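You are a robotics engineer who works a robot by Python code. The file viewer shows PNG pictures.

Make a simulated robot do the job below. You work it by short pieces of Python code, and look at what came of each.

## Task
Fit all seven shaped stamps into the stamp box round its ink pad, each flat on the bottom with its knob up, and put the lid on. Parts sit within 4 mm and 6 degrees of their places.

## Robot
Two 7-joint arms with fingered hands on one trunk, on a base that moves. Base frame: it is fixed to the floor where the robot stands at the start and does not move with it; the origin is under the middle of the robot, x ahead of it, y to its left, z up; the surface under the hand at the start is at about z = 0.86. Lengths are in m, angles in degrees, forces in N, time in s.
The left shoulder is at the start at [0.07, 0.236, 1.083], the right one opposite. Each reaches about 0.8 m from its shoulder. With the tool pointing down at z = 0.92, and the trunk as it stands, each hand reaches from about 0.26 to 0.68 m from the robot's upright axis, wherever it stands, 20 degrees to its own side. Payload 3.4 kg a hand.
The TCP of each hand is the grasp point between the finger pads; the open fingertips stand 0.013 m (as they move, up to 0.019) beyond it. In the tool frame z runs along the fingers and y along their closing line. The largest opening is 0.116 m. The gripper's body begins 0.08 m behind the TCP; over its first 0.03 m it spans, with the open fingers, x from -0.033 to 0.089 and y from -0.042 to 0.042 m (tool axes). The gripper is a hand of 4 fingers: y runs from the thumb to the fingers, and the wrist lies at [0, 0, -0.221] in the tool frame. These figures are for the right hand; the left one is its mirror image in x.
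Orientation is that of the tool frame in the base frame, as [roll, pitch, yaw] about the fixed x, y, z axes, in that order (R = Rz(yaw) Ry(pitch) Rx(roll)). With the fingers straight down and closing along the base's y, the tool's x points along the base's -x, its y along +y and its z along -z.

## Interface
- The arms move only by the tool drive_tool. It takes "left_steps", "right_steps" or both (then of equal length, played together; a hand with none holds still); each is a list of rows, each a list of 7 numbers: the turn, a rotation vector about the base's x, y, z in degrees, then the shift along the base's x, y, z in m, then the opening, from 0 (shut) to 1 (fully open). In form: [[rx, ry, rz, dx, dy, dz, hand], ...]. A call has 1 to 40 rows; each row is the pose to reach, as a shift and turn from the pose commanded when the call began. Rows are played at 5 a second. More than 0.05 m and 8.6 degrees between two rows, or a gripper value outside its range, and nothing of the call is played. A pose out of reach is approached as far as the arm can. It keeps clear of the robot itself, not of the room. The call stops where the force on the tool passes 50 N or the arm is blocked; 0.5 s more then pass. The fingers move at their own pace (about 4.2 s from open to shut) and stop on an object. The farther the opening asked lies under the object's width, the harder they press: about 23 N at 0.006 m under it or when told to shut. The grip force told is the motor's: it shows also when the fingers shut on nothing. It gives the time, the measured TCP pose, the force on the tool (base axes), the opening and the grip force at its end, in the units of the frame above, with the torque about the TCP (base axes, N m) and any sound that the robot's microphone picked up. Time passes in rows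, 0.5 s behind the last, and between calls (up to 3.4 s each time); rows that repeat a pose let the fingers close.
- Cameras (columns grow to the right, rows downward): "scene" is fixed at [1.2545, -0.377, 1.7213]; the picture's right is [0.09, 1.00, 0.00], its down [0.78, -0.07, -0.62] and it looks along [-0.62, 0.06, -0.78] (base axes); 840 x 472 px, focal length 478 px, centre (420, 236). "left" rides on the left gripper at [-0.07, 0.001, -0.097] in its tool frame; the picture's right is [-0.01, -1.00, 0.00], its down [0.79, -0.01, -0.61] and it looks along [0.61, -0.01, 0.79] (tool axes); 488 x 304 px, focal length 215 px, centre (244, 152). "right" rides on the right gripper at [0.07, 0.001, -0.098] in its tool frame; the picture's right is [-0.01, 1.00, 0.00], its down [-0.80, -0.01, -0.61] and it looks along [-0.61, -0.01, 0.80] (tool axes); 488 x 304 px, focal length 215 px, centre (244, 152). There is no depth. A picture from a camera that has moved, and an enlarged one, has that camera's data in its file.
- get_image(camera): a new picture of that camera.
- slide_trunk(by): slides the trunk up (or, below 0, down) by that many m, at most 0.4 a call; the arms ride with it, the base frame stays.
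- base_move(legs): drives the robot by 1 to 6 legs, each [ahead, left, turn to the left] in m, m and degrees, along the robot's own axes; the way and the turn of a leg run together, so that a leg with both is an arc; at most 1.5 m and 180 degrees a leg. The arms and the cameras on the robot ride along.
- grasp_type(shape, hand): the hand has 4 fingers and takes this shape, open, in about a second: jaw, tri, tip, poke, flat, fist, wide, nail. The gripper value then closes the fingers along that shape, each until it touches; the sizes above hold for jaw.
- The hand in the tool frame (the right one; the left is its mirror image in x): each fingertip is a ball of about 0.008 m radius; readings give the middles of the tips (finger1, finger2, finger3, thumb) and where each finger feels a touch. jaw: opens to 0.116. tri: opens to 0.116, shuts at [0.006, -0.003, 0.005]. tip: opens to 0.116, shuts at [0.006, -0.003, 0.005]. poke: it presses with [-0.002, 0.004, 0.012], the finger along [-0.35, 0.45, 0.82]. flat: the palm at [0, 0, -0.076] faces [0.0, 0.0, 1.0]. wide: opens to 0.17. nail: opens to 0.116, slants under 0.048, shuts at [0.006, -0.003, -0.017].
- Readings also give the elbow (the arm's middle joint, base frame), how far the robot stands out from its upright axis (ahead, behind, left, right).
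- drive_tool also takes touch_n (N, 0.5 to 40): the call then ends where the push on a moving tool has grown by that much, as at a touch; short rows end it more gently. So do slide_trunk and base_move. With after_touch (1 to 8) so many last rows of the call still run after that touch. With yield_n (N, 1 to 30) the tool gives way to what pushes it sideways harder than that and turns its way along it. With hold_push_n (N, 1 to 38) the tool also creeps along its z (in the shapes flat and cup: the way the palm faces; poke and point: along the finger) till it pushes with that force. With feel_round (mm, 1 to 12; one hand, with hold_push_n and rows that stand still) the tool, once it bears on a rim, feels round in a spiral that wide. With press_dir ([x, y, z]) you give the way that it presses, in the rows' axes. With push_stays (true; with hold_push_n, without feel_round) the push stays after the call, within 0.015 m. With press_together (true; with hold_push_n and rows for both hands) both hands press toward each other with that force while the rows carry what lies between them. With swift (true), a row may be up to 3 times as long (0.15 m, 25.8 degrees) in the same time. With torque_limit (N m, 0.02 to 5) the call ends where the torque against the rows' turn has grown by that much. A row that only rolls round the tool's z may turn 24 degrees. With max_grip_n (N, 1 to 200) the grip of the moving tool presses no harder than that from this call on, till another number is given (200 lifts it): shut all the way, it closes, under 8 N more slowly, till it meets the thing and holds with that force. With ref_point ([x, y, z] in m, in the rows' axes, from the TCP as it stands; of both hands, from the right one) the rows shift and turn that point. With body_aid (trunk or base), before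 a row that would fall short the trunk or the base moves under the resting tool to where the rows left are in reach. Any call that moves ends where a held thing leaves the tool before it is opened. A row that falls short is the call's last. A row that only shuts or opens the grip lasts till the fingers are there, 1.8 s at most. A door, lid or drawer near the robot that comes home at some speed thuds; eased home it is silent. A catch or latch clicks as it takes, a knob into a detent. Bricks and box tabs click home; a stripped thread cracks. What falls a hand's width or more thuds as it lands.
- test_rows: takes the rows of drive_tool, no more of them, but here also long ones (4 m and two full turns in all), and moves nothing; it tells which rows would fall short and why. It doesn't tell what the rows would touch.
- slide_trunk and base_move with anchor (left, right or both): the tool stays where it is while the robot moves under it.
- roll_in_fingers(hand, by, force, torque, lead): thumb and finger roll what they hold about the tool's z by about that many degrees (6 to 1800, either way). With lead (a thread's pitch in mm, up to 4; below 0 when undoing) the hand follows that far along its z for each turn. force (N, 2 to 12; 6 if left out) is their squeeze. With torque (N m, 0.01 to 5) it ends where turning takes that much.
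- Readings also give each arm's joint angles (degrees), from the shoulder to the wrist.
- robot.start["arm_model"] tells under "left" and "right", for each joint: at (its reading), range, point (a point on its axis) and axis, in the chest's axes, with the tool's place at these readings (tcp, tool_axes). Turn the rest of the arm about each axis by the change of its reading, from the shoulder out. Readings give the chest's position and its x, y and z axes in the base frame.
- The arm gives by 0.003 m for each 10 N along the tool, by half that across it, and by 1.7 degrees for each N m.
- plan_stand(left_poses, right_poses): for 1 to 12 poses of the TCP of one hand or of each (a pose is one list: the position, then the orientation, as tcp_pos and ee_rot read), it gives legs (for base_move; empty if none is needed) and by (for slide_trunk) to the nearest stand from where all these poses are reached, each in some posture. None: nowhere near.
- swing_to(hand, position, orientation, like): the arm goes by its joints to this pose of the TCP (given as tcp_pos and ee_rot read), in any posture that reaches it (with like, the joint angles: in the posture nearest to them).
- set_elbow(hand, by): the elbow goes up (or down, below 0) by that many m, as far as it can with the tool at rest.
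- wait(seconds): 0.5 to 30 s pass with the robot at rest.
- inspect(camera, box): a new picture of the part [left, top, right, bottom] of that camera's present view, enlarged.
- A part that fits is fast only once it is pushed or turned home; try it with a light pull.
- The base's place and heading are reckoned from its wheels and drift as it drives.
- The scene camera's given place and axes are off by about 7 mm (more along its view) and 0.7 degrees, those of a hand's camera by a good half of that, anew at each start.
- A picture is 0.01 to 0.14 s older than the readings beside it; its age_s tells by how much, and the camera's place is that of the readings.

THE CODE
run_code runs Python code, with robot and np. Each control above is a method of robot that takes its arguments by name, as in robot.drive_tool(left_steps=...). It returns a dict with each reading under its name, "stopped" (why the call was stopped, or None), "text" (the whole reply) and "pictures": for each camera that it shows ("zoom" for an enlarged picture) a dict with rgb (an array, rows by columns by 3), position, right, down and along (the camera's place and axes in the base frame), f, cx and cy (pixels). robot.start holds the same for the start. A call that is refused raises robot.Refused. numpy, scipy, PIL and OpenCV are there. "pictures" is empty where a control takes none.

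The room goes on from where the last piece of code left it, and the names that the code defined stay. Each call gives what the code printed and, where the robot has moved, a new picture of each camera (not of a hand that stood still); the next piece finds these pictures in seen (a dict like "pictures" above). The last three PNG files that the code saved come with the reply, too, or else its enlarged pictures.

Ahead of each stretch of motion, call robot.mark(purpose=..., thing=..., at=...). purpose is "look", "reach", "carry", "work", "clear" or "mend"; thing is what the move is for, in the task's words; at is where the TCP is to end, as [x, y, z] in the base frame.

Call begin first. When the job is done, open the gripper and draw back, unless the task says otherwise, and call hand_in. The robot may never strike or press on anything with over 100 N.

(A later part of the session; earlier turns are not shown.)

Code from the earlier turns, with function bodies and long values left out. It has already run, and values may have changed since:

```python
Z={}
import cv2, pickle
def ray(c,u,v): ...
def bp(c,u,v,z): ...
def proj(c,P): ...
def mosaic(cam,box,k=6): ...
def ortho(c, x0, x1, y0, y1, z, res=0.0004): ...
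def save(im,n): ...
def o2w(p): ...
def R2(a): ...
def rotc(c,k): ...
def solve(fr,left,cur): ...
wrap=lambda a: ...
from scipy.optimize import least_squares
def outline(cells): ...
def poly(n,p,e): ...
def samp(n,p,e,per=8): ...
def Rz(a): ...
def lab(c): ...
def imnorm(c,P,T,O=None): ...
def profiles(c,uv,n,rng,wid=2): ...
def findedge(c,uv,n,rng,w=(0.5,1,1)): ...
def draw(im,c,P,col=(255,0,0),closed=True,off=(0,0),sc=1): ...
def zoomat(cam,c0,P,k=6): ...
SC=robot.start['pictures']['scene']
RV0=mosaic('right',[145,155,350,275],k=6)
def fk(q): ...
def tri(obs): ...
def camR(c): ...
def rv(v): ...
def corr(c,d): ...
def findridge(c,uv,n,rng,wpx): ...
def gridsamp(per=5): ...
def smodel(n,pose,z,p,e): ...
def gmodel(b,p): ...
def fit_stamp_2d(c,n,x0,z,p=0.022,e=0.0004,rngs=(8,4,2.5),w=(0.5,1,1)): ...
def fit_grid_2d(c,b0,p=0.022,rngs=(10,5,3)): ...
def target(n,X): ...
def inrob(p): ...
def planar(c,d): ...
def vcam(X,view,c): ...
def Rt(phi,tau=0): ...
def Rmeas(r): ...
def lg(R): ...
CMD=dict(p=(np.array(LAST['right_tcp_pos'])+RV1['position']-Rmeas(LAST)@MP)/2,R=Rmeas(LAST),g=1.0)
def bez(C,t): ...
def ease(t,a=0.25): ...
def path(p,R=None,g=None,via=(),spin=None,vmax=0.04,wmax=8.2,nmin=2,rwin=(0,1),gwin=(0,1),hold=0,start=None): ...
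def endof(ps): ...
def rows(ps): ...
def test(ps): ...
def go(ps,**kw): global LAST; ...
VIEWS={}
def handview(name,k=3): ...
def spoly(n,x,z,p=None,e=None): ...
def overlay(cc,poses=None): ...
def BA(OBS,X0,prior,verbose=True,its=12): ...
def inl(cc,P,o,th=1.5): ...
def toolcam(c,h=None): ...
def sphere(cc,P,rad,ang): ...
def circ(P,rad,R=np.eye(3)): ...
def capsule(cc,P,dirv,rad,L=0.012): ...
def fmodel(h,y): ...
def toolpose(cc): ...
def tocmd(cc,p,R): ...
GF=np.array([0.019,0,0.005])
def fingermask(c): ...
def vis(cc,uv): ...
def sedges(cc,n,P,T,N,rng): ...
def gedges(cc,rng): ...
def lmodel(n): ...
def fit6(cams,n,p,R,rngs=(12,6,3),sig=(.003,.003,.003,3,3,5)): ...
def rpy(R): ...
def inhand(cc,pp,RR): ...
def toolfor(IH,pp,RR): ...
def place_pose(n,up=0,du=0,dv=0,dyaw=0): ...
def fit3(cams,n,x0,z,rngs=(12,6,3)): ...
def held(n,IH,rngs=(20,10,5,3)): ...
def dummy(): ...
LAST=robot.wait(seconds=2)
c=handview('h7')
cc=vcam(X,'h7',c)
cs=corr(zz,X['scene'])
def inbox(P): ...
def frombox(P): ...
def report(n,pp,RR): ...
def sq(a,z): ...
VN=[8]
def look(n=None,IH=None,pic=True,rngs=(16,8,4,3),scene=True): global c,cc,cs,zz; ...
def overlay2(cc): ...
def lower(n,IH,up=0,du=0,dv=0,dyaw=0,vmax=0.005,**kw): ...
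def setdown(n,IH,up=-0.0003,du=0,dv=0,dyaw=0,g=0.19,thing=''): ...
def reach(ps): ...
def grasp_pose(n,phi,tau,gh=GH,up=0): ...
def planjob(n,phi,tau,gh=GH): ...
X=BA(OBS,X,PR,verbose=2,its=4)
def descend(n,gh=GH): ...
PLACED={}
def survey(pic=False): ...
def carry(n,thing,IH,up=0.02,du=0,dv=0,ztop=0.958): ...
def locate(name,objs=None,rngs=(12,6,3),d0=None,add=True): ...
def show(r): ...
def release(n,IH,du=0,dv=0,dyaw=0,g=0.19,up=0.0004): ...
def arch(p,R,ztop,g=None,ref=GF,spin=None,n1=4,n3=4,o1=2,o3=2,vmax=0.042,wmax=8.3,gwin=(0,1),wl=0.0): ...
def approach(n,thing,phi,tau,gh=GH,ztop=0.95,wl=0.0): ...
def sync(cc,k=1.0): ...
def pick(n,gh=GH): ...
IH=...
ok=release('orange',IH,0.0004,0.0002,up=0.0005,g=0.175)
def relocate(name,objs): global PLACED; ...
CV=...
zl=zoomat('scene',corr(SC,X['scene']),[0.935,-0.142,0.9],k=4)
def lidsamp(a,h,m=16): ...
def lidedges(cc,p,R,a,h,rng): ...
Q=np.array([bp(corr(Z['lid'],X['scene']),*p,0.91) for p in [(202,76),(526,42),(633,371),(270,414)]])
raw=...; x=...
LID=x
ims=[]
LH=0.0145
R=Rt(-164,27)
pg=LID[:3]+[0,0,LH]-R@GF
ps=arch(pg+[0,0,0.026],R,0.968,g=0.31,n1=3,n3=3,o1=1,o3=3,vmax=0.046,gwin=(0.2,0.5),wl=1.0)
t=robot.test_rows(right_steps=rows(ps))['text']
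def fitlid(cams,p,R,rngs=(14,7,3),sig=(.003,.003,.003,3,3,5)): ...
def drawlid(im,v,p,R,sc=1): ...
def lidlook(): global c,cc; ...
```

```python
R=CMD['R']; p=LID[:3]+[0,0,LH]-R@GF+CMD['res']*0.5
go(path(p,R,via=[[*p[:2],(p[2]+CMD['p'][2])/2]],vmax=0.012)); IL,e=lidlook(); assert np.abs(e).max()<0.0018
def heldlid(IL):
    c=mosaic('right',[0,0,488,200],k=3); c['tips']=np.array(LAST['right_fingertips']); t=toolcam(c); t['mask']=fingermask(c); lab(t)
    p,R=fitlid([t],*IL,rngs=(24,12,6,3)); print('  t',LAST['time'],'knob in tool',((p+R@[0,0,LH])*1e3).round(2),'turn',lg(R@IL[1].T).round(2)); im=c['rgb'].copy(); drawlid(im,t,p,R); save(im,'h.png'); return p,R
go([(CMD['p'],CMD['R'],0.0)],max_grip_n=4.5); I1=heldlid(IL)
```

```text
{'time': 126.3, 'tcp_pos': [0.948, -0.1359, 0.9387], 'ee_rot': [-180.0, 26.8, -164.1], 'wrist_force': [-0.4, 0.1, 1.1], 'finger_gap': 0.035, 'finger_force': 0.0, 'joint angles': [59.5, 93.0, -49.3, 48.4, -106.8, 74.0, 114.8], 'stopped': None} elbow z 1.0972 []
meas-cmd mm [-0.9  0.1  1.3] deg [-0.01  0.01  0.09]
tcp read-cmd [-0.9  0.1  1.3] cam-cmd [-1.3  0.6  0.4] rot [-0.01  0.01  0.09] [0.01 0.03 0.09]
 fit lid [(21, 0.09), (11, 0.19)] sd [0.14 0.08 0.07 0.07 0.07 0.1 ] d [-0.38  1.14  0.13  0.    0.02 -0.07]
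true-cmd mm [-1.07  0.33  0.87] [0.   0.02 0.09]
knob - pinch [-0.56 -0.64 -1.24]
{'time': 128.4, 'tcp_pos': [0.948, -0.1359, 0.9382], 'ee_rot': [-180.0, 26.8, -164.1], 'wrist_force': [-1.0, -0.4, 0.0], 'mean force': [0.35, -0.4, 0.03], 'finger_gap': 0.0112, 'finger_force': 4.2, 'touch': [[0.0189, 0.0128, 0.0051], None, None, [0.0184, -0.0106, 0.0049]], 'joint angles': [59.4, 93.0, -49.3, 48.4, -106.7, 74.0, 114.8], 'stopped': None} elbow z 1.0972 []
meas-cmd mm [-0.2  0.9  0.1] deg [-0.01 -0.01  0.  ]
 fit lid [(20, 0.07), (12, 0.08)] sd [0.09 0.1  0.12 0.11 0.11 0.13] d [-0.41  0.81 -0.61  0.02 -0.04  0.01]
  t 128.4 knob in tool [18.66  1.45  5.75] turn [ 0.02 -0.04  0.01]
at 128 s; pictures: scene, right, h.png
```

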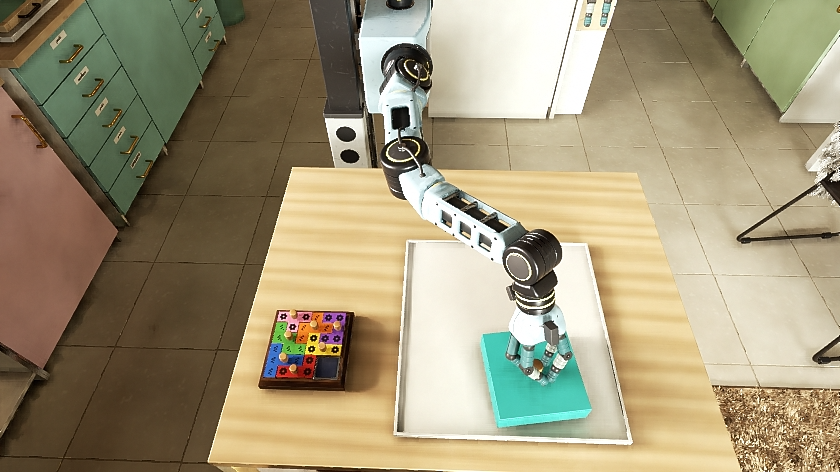

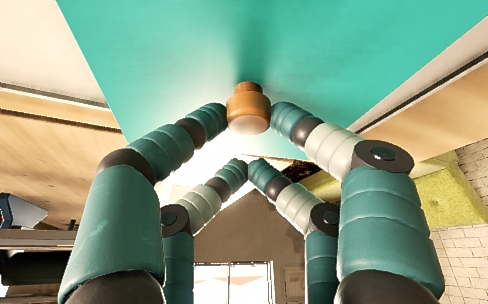

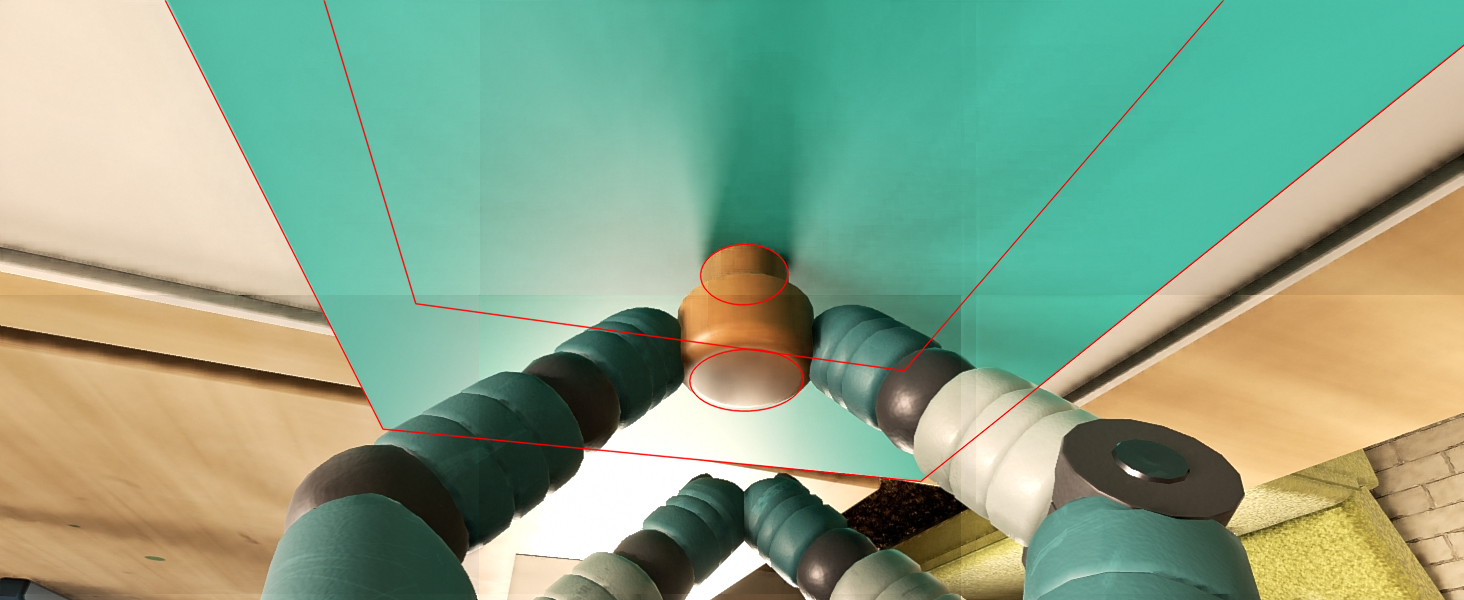

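```python
def lidpose(up=0,du=0,dv=0): return frombox([du,dv,LID[5]+up]),Rz(X['box'][2])
robot.mark(purpose='carry',thing='lid',at=toolfor(I1,*lidpose())[0].round(3).tolist())
go(path(CMD['p']+[0,0,0.015],vmax=0.006)); I2=heldlid(I1)
```

```text
{'time': 129.9, 'tcp_pos': [0.9482, -0.135, 0.952], 'ee_rot': [-180.0, 26.8, -164.1], 'wrist_force': [-0.1, -0.5, -1.9], 'finger_gap': 0.0105, 'finger_force': 5.1, 'touch': [[0.019, 0.0131, 0.0044], None, None, [0.0177, -0.0092, 0.0047]], 'joint angles': [61.6, 91.7, -45.9, 47.2, -110.9, 77.2, 113.3], 'stopped': None} elbow z 1.0939 []
meas-cmd mm [ 0.   1.8 -1.1] deg [-0.01 -0.01  0.  ]
 fit lid [(21, 0.23), (13, 0.23)] sd [0.09 0.09 0.12 0.11 0.11 0.13] d [ 0.24 -0.17  0.25  1.04  0.49 -0.2 ]
  t 129.9 knob in tool [18.79  1.54  6.06] turn [ 1.04  0.49 -0.2 ]
at 130 s; pictures: scene, right, h.png
```

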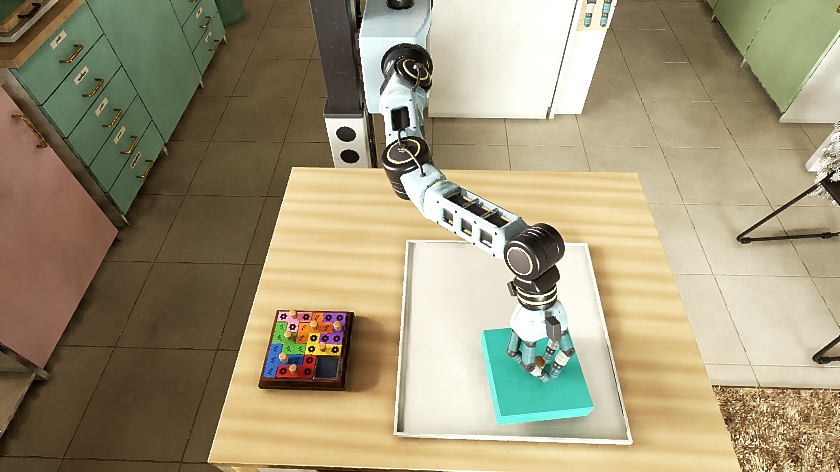

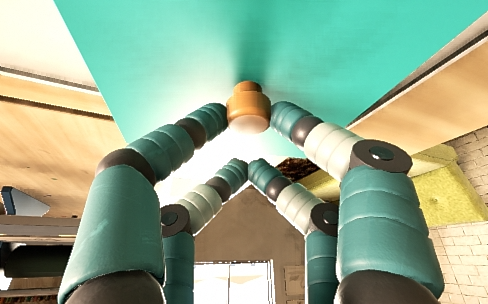

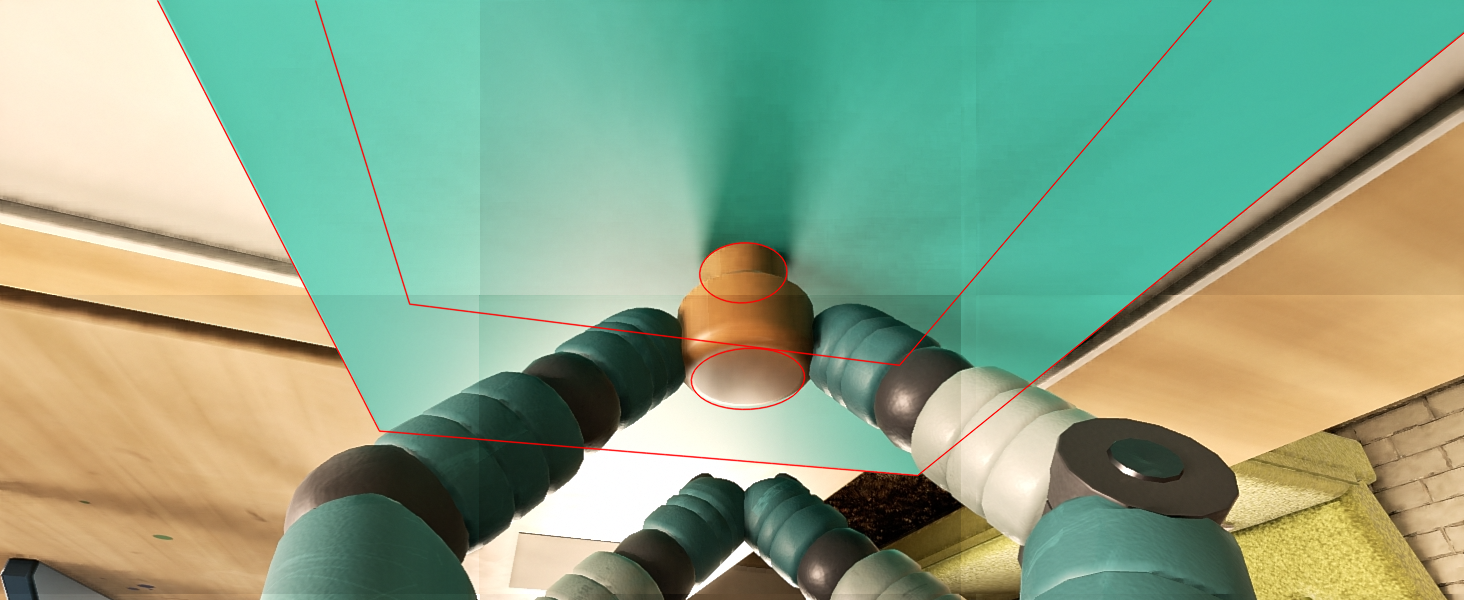

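```python
IL=I2
p,R=toolfor(IL,*lidpose(0.024))
ps=arch(p,R,0.986,n1=6,n3=4,o1=6,o3=1,vmax=0.036); print(reach(ps))
t=robot.test_rows(right_steps=rows(ps))['text']; assert t.startswith('every row'),t
r=go(ps)
def lidcheck(IL):
    global c,cc,cs
    I=heldlid(IL); c=handview('h%d'%VN[0],k=1.02); VN[0]+=1; pt,Rq=c['p'],c['R']
    def rep(tag,pp,RR): print(tag,'lid bottom centre off (u,v,z mm)',(inbox(pp-RR[:,2]*LID[5])*1e3).round(2),'turn',(Rz(X['box'][2]).T@lg(RR@lidpose()[1].T)).round(2))
    pp,RR=pt+Rq@I[0],Rq@I[1]; rep('by arm',pp,RR)
    z=zoomat('scene',corr(SC,X['scene']),[*X['box'][:2],0.9],k=4); cs=corr(z,X['scene']); lab(cs)
    p2,R2_=fitlid([cs],pp,RR,rngs=(8,4,2.5),sig=(.001,.001,.001,.2,.2,.3)); rep('by scene',p2,R2_)
    im=cv2.resize(z['rgb'],None,fx=2,fy=2,interpolation=cv2.INTER_CUBIC); save(im[:,200:1500],'s.png')
    pn,Rn=toolfor(I,p2,R2_); CMD['res']=pn-CMD['p']; print('true-cmd',(CMD['res']*1e3).round(2)); CMD['p'],CMD['R']=pn,Rn
    return I
IL=lidcheck(IL)
```

```text
turn -8 rows 20
[0.553 0.55  0.543 0.535 0.524 0.513 0.503 0.496 0.491 0.488 0.488 0.49  0.494 0.498 0.501 0.504 0.504 0.502 0.5   0.499]
{'time': 134.7, 'tcp_pos': [0.8565, -0.5455, 0.9723], 'ee_rot': [179.1, 27.4, -172.2], 'wrist_force': [-0.2, 0.2, -0.5], 'finger_gap': 0.0105, 'finger_force': 4.4, 'touch': [[0.0187, 0.0133, 0.0051], None, None, [0.0176, -0.0102, 0.0049]], 'joint angles': [103.3, 147.0, -65.4, 73.6, -108.7, 89.0, 86.0], 'stopped': None} elbow z 1.0446 []
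meas-cmd mm [ 0.8 -0.2  0.4] deg [-0.21 -0.17 -0.06]
 fit lid [(24, 0.05), (10, 0.02)] sd [0.11 0.12 0.13 0.11 0.08 0.12] d [-0.01 -0.13  0.06  0.27  0.17 -0.  ]
  t 134.7 knob in tool [18.74  1.47  6.13] turn [ 0.27  0.17 -0.  ]
tcp read-cmd [ 0.8 -0.2  0.4] cam-cmd [-0.2  0.1  0.6] rot [-0.21 -0.17 -0.06] [-0.13 -0.1  -0.02]
by arm lid bottom centre off (u,v,z mm) [ 0.5  -0.51 24.47] turn [-0.43 -0.05 -0.16]
 fit lid [(63, 0.03)] sd [0.22 0.16 0.47 0.17 0.17 0.09] d [-0.43  0.24 -0.07  0.05 -0.04  0.12]
by scene lid bottom centre off (u,v,z mm) [ 0.06 -0.28 24.4 ] turn [-0.37 -0.09 -0.04]
true-cmd [-0.14  0.2   0.49]
at 135 s; pictures: scene, right, h.png, s.png
```

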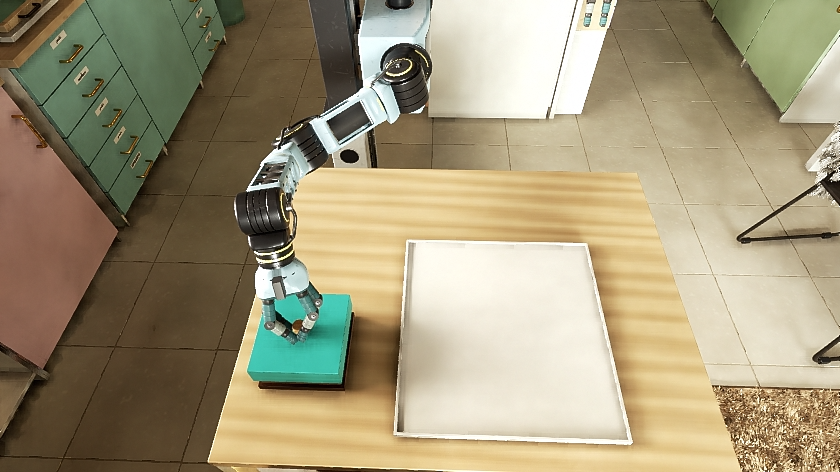

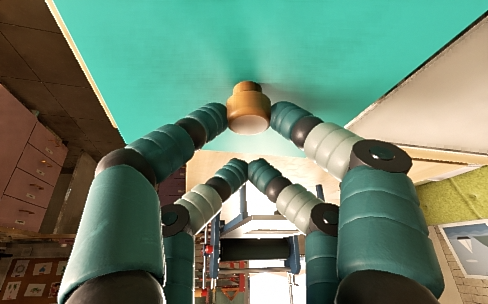

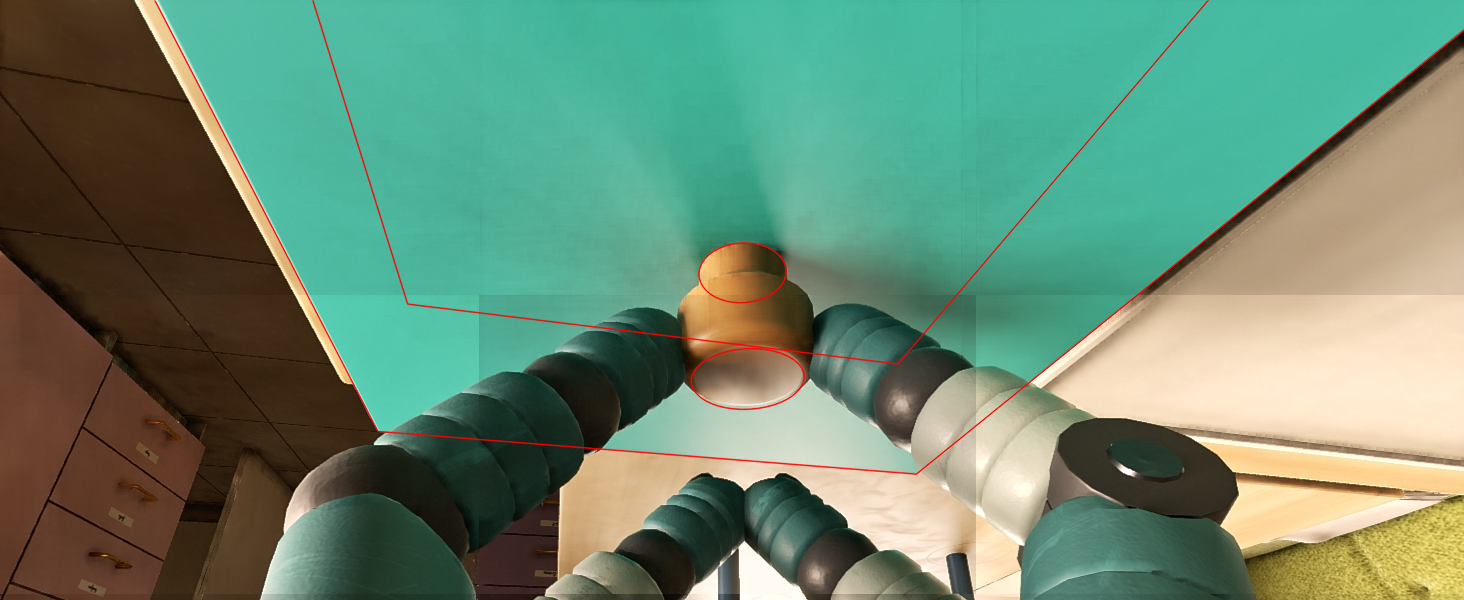

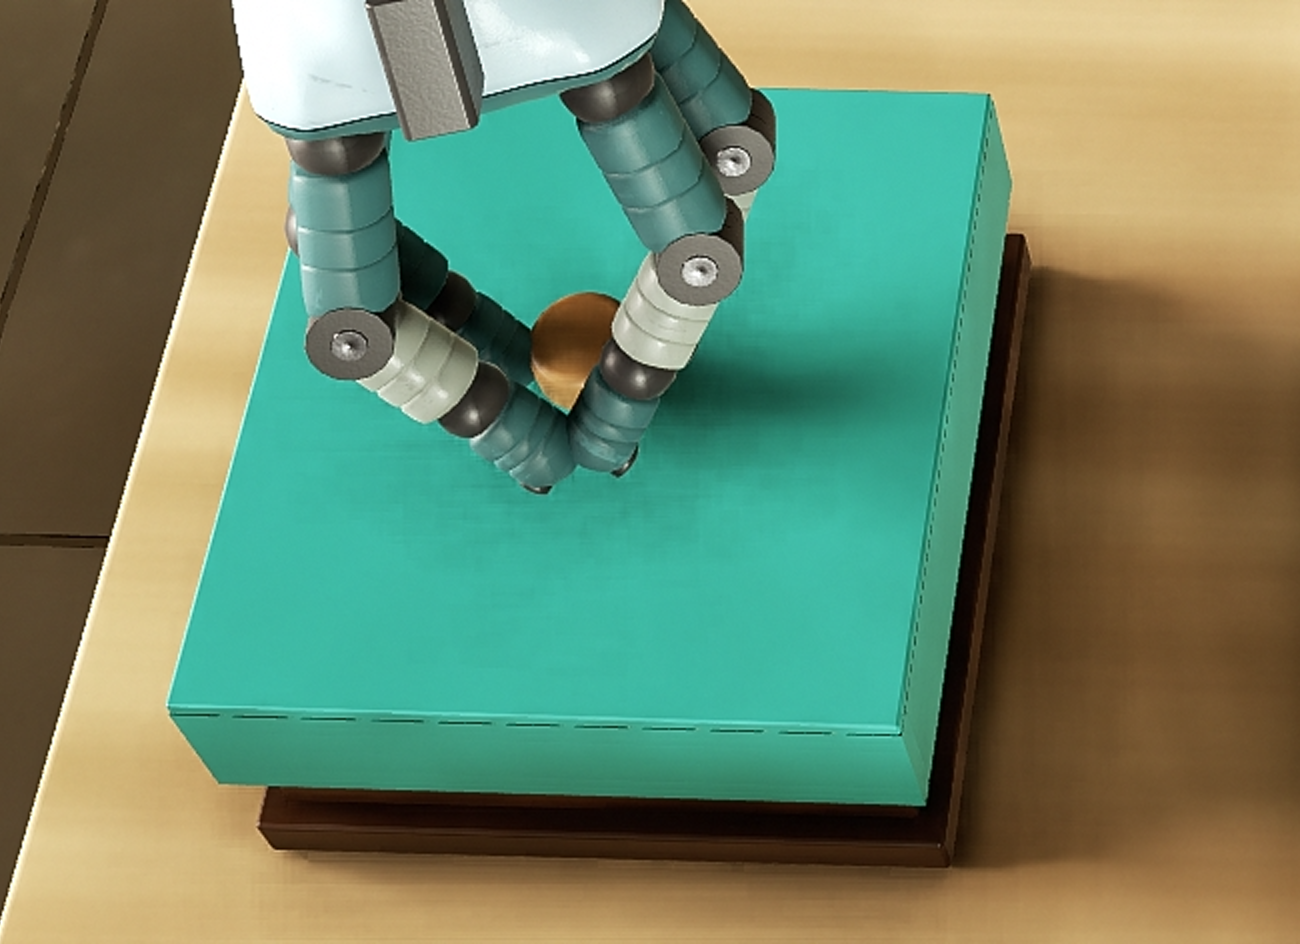

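```python
p,R=toolfor(IL,*lidpose(-0.0012)); top=np.array([*p[:2],CMD['p'][2]])
ps=[(top+(p-top)*float(ease(i/8)),R,0.0) for i in range(1,9)]
r=go(ps,touch_n=4.5); IL=lidcheck(IL)
```

```text
{'time': 136.7, 'tcp_pos': [0.8552, -0.544, 0.9485], 'ee_rot': [178.5, 27.5, -172.5], 'wrist_force': [0.0, -0.5, -0.2], 'finger_gap': 0.0104, 'finger_force': 4.3, 'touch': [[0.0188, 0.012, 0.0054], None, None, [0.0176, -0.0097, 0.006]], 'joint angles': [115.1, 144.8, -63.3, 74.8, -120.2, 93.6, 82.9], 'stopped': None} elbow z 1.0081 []
meas-cmd mm [-0.4  1.3  1.8] deg [ 0.07 -0.07 -0.2 ]
 fit lid [(26, 0.06), (10, 0.03)] sd [0.11 0.12 0.13 0.11 0.08 0.12] d [ 0.05 -0.45 -0.13 -0.01  0.22 -0.08]
  t 136.7 knob in tool [18.74  1.02  6.03] turn [-0.01  0.22 -0.08]
tcp read-cmd [-0.4  1.3  1.8] cam-cmd [-1.6  0.8  2.6] rot [ 0.07 -0.07 -0.2 ] [ 0.07 -0.08 -0.23]
by arm lid bottom centre off (u,v,z mm) [-1.16  0.51  1.05] turn [-0.01  0.13 -0.14]
 fit lid [(62, 0.02)] sd [0.22 0.16 0.48 0.17 0.18 0.08] d [ 1.15  0.38 -0.91  0.03 -0.02  0.13]
by scene lid bottom centre off (u,v,z mm) [-0.05  1.03  0.14] turn [ 0.02  0.11 -0.01]
true-cmd [0.13 1.4  1.28]
at 137 s; pictures: scene, right, h.png, s.png
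```

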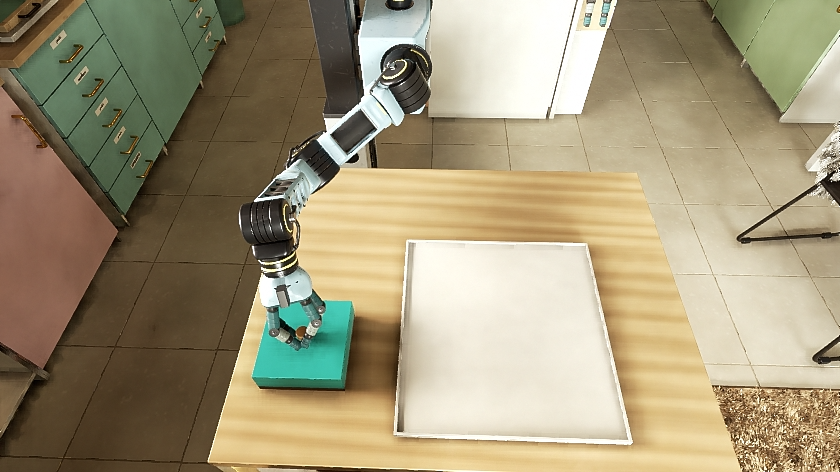

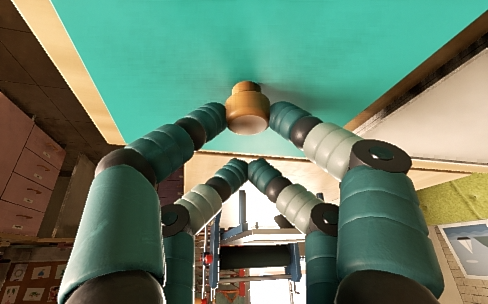

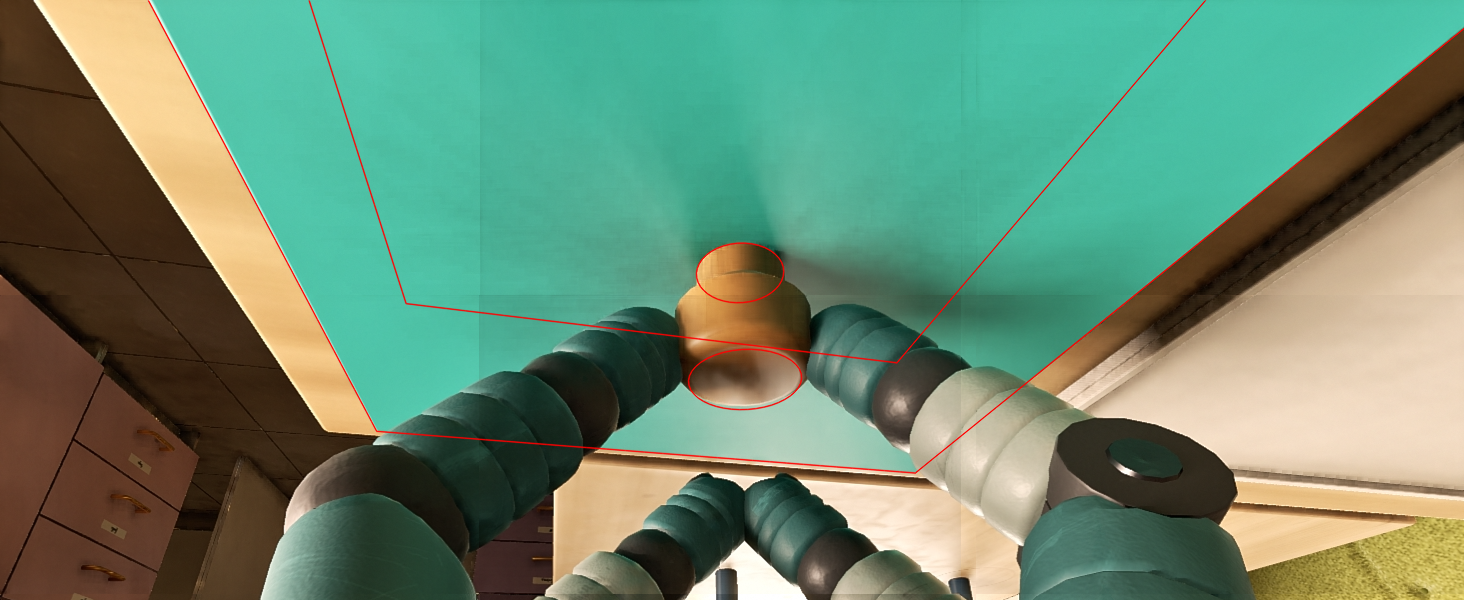

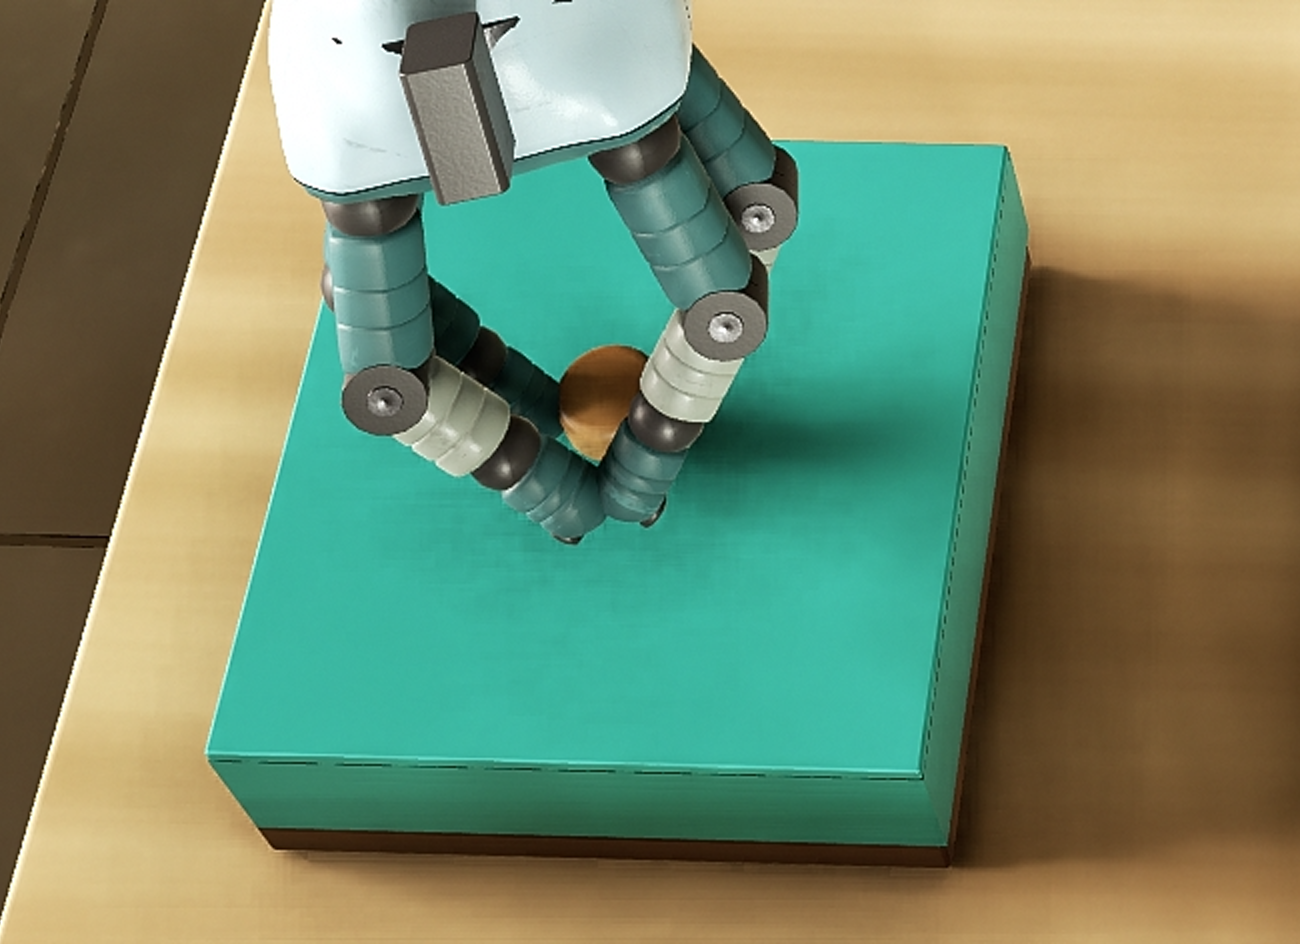

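```python
p=CMD['p']+[0,0,-0.0015]
robot.mark(purpose='work',thing='lid',at=p.round(3).tolist())
r=go([(p,CMD['R'],0.0)]*3); IL=lidcheck(IL)
```

```text
{'time': 137.3, 'tcp_pos': [0.8561, -0.5429, 0.9471], 'ee_rot': [178.5, 27.5, -172.5], 'wrist_force': [0.4, -0.6, 5.1], 'mean force': [0.69, -0.48, 4.35], 'finger_gap': 0.0104, 'finger_force': 4.8, 'touch': [[0.018, 0.0118, 0.005], None, None, [0.0176, -0.0097, 0.0061]], 'joint angles': [115.1, 144.9, -63.5, 74.7, -120.1, 93.4, 82.8], 'stopped': None} elbow z 1.0081 []
meas-cmd mm [0.4 0.9 0.6] deg [-0.03  0.03 -0.12]
 fit lid [(23, 0.03), (10, 0.05)] sd [0.11 0.13 0.13 0.12 0.12 0.12] d [-0.76 -0.17 -0.66 -0.05 -0.11  0.05]
  t 137.3 knob in tool [18.    0.84  5.35] turn [-0.05 -0.11  0.05]
tcp read-cmd [0.4 0.9 0.6] cam-cmd [-1.5 -0.5  1. ] rot [-0.03  0.03 -0.12] [ 0.    0.07 -0.03]
by arm lid bottom centre off (u,v,z mm) [-0.24  1.16  0.4 ] turn [ 0.09  0.08 -0.1 ]
 fit lid [(62, 0.01)] sd [0.22 0.16 0.48 0.17 0.17 0.08] d [ 0.19 -0.14 -0.31  0.01 -0.    0.09]
by scene lid bottom centre off (u,v,z mm) [-0.04  1.05  0.08] turn [ 0.1   0.07 -0.02]
true-cmd [-0.39  0.1   0.49]
at 137 s; pictures: scene, h.png, s.png
```

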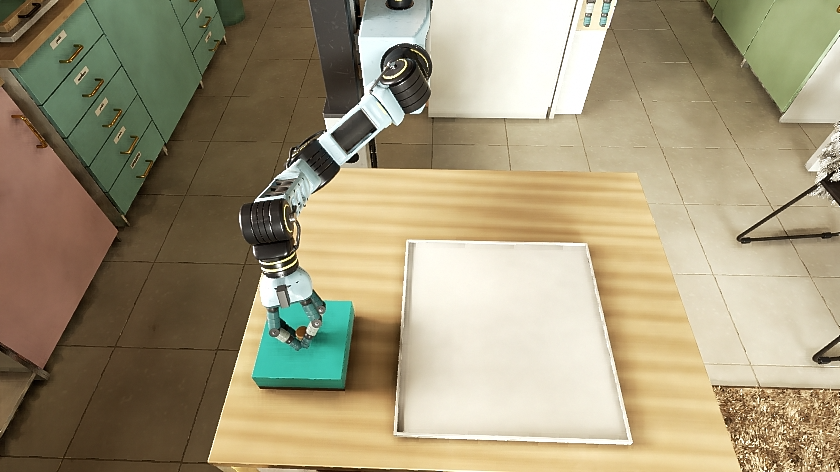

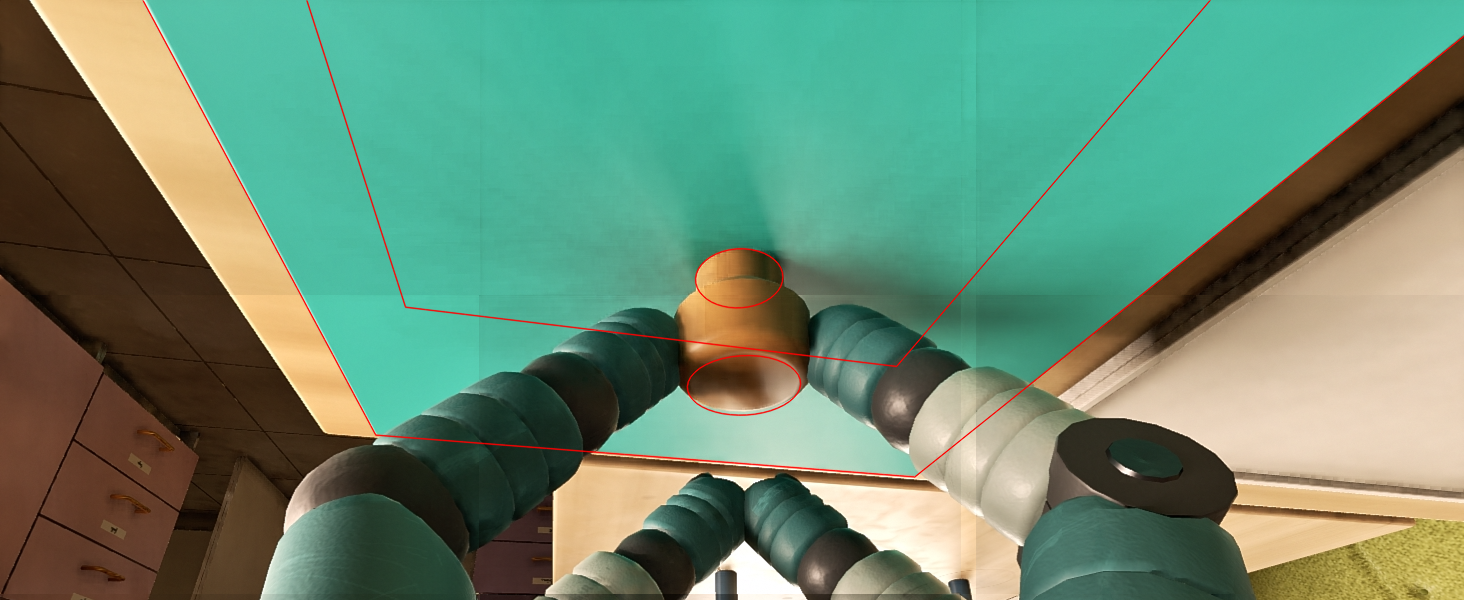

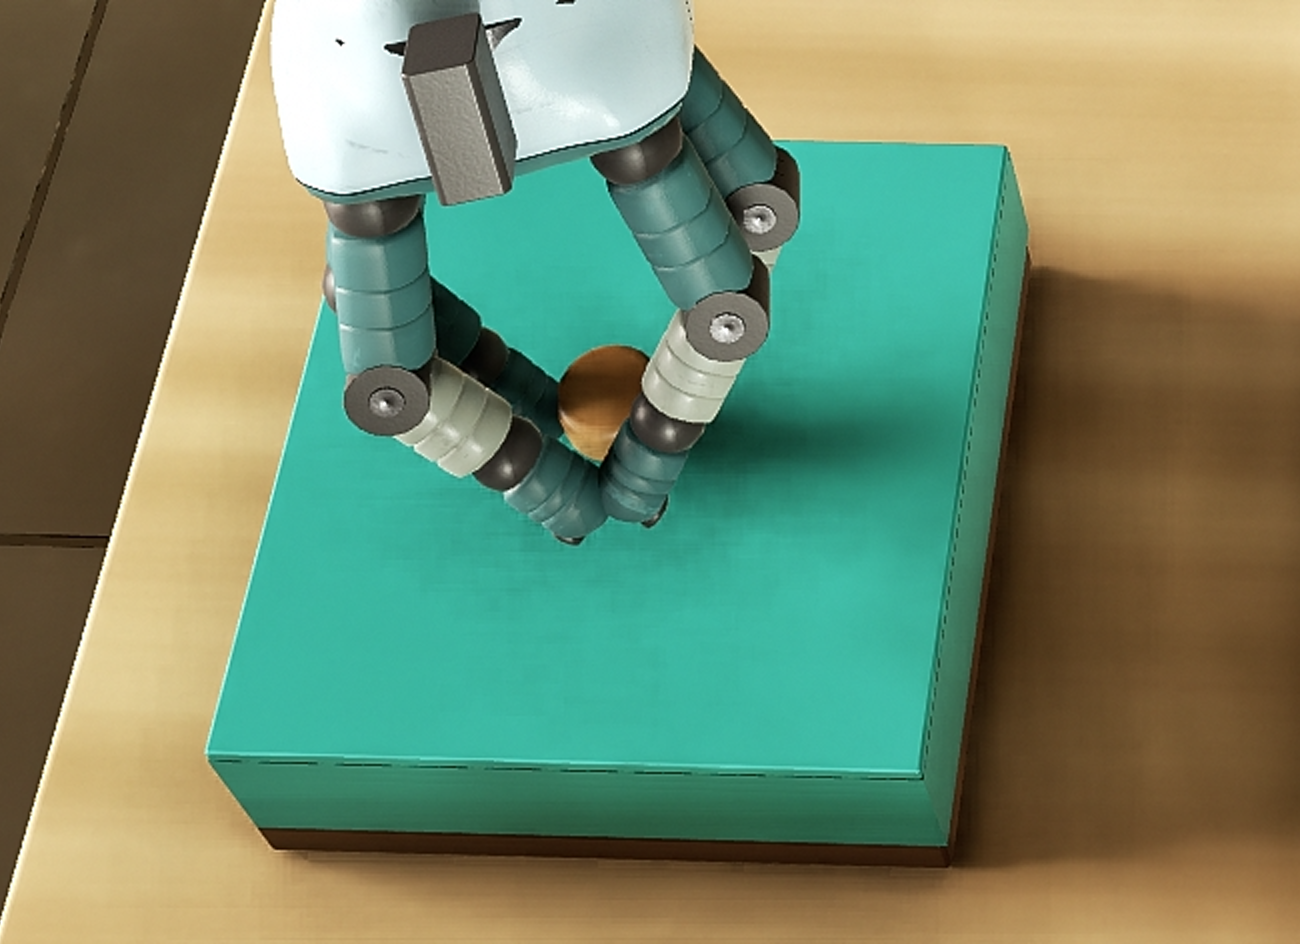

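```python
p0=CMD['p']+[0,0,0.001]; pe=np.array([0.76,-0.38,1.07])
ps=[(CMD['p'],CMD['R'],0.33)]
ps+=path(pe,Rt(-172,18),0.7,via=[p0+[0,0,0.07],p0+[-0.02,0.02,0.12]],start=endof(ps),rwin=(0.3,1),gwin=(0.2,1),vmax=0.04); print(reach(ps))
t=robot.test_rows(right_steps=rows(ps))['text']; assert t.startswith('every row'),t
robot.mark(purpose='clear',thing='lid',at=pe.tolist())
r=go(ps)
z=zoomat('scene',corr(SC,X['scene']),[*X['box'][:2],0.9],k=4); cs=corr(z,X['scene']); lab(cs)
pp,RR=fitlid([cs],*lidpose(),rngs=(8,4,2.5),sig=(.003,.003,.003,2,2,2)); print((inbox(pp-RR[:,2]*LID[5])*1e3).round(2),lg(RR@lidpose()[1].T).round(2))
save(cv2.resize(z['rgb'],None,fx=2,fy=2,interpolation=cv2.INTER_CUBIC)[:,200:1500],'s.png')
```

```text
[0.494 0.495 0.496 0.497 0.496 0.495 0.49  0.482 0.469 0.451 0.434 0.424 0.421]
{'time': 142.7, 'tcp_pos': [0.7603, -0.3797, 1.0676], 'ee_rot': [-179.6, 17.6, -172.0], 'wrist_force': [0.3, 0.1, -0.6], 'finger_gap': 0.082, 'finger_force': 0.0, 'joint angles': [92.4, 139.3, -53.4, 98.6, -97.2, 113.3, 120.6], 'stopped': None} elbow z 1.0901 []
meas-cmd mm [ 0.3  0.3 -2.4] deg [-0.43  0.34 -0.12]
 fit lid [(76, 0.01)] sd [0.23 0.23 0.56 0.29 0.28 0.11] d [-0.03  0.85 -0.28  0.2  -0.   -0.01]
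[-0.13  0.98 -0.28] [ 0.2  -0.   -0.01]
at 143 s; pictures: scene, right, s.png
```

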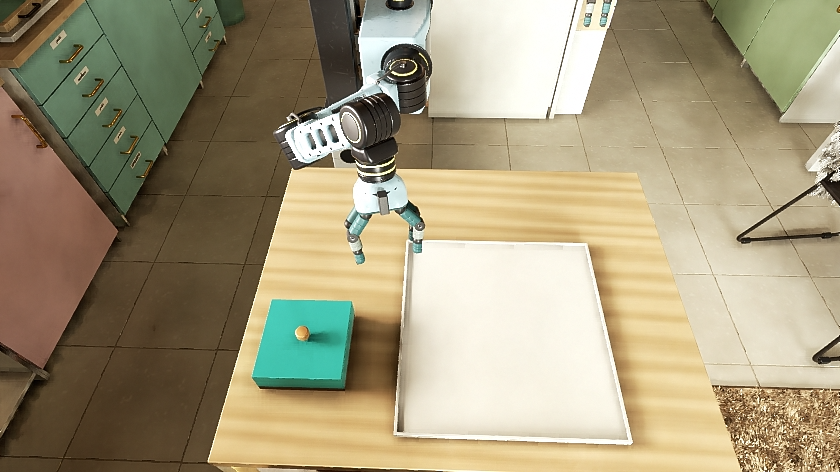

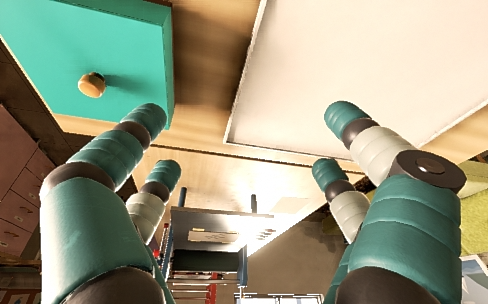

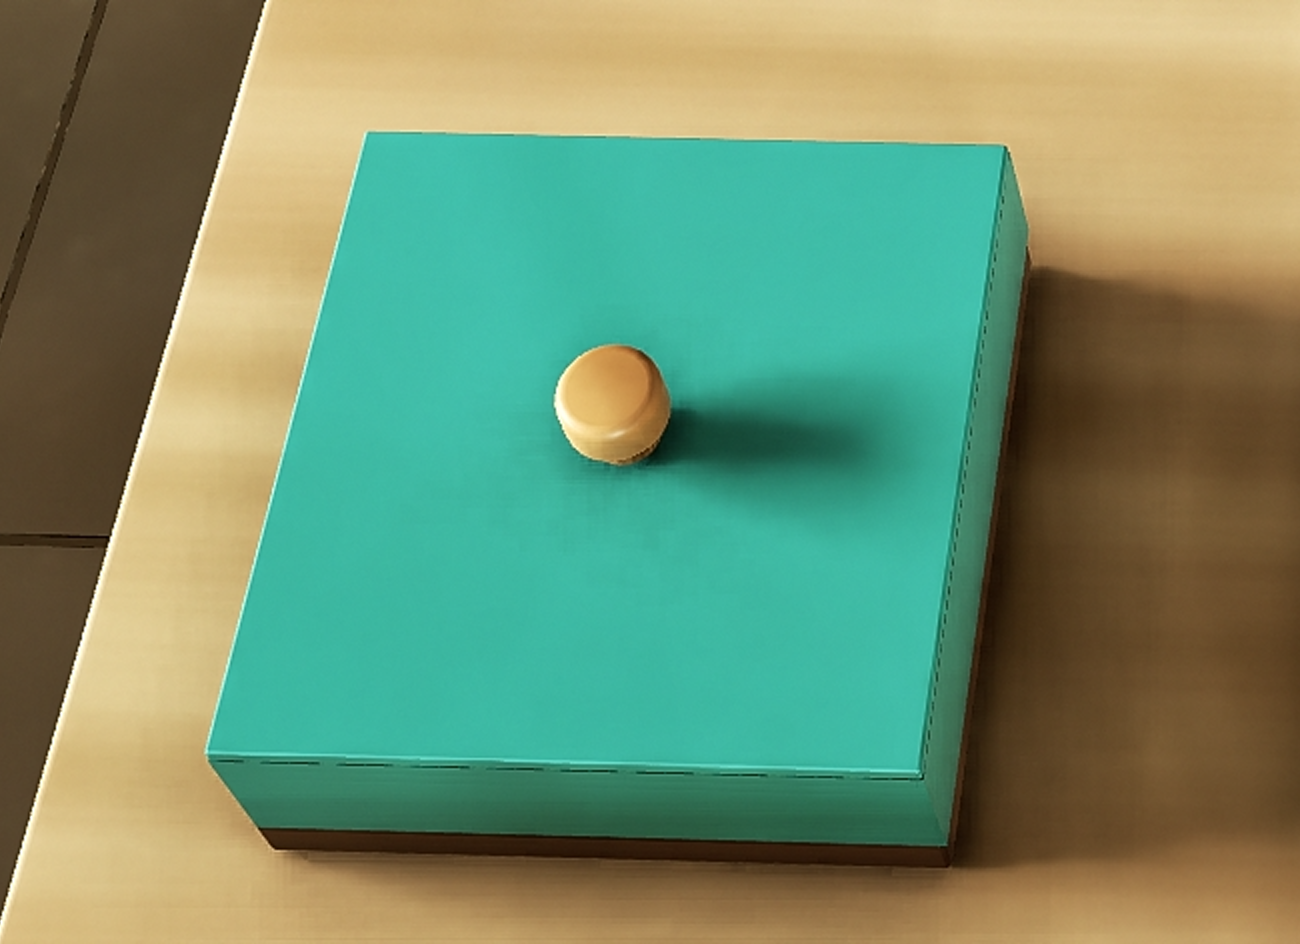

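Request:
hand_in()

```text
Handed in.
```

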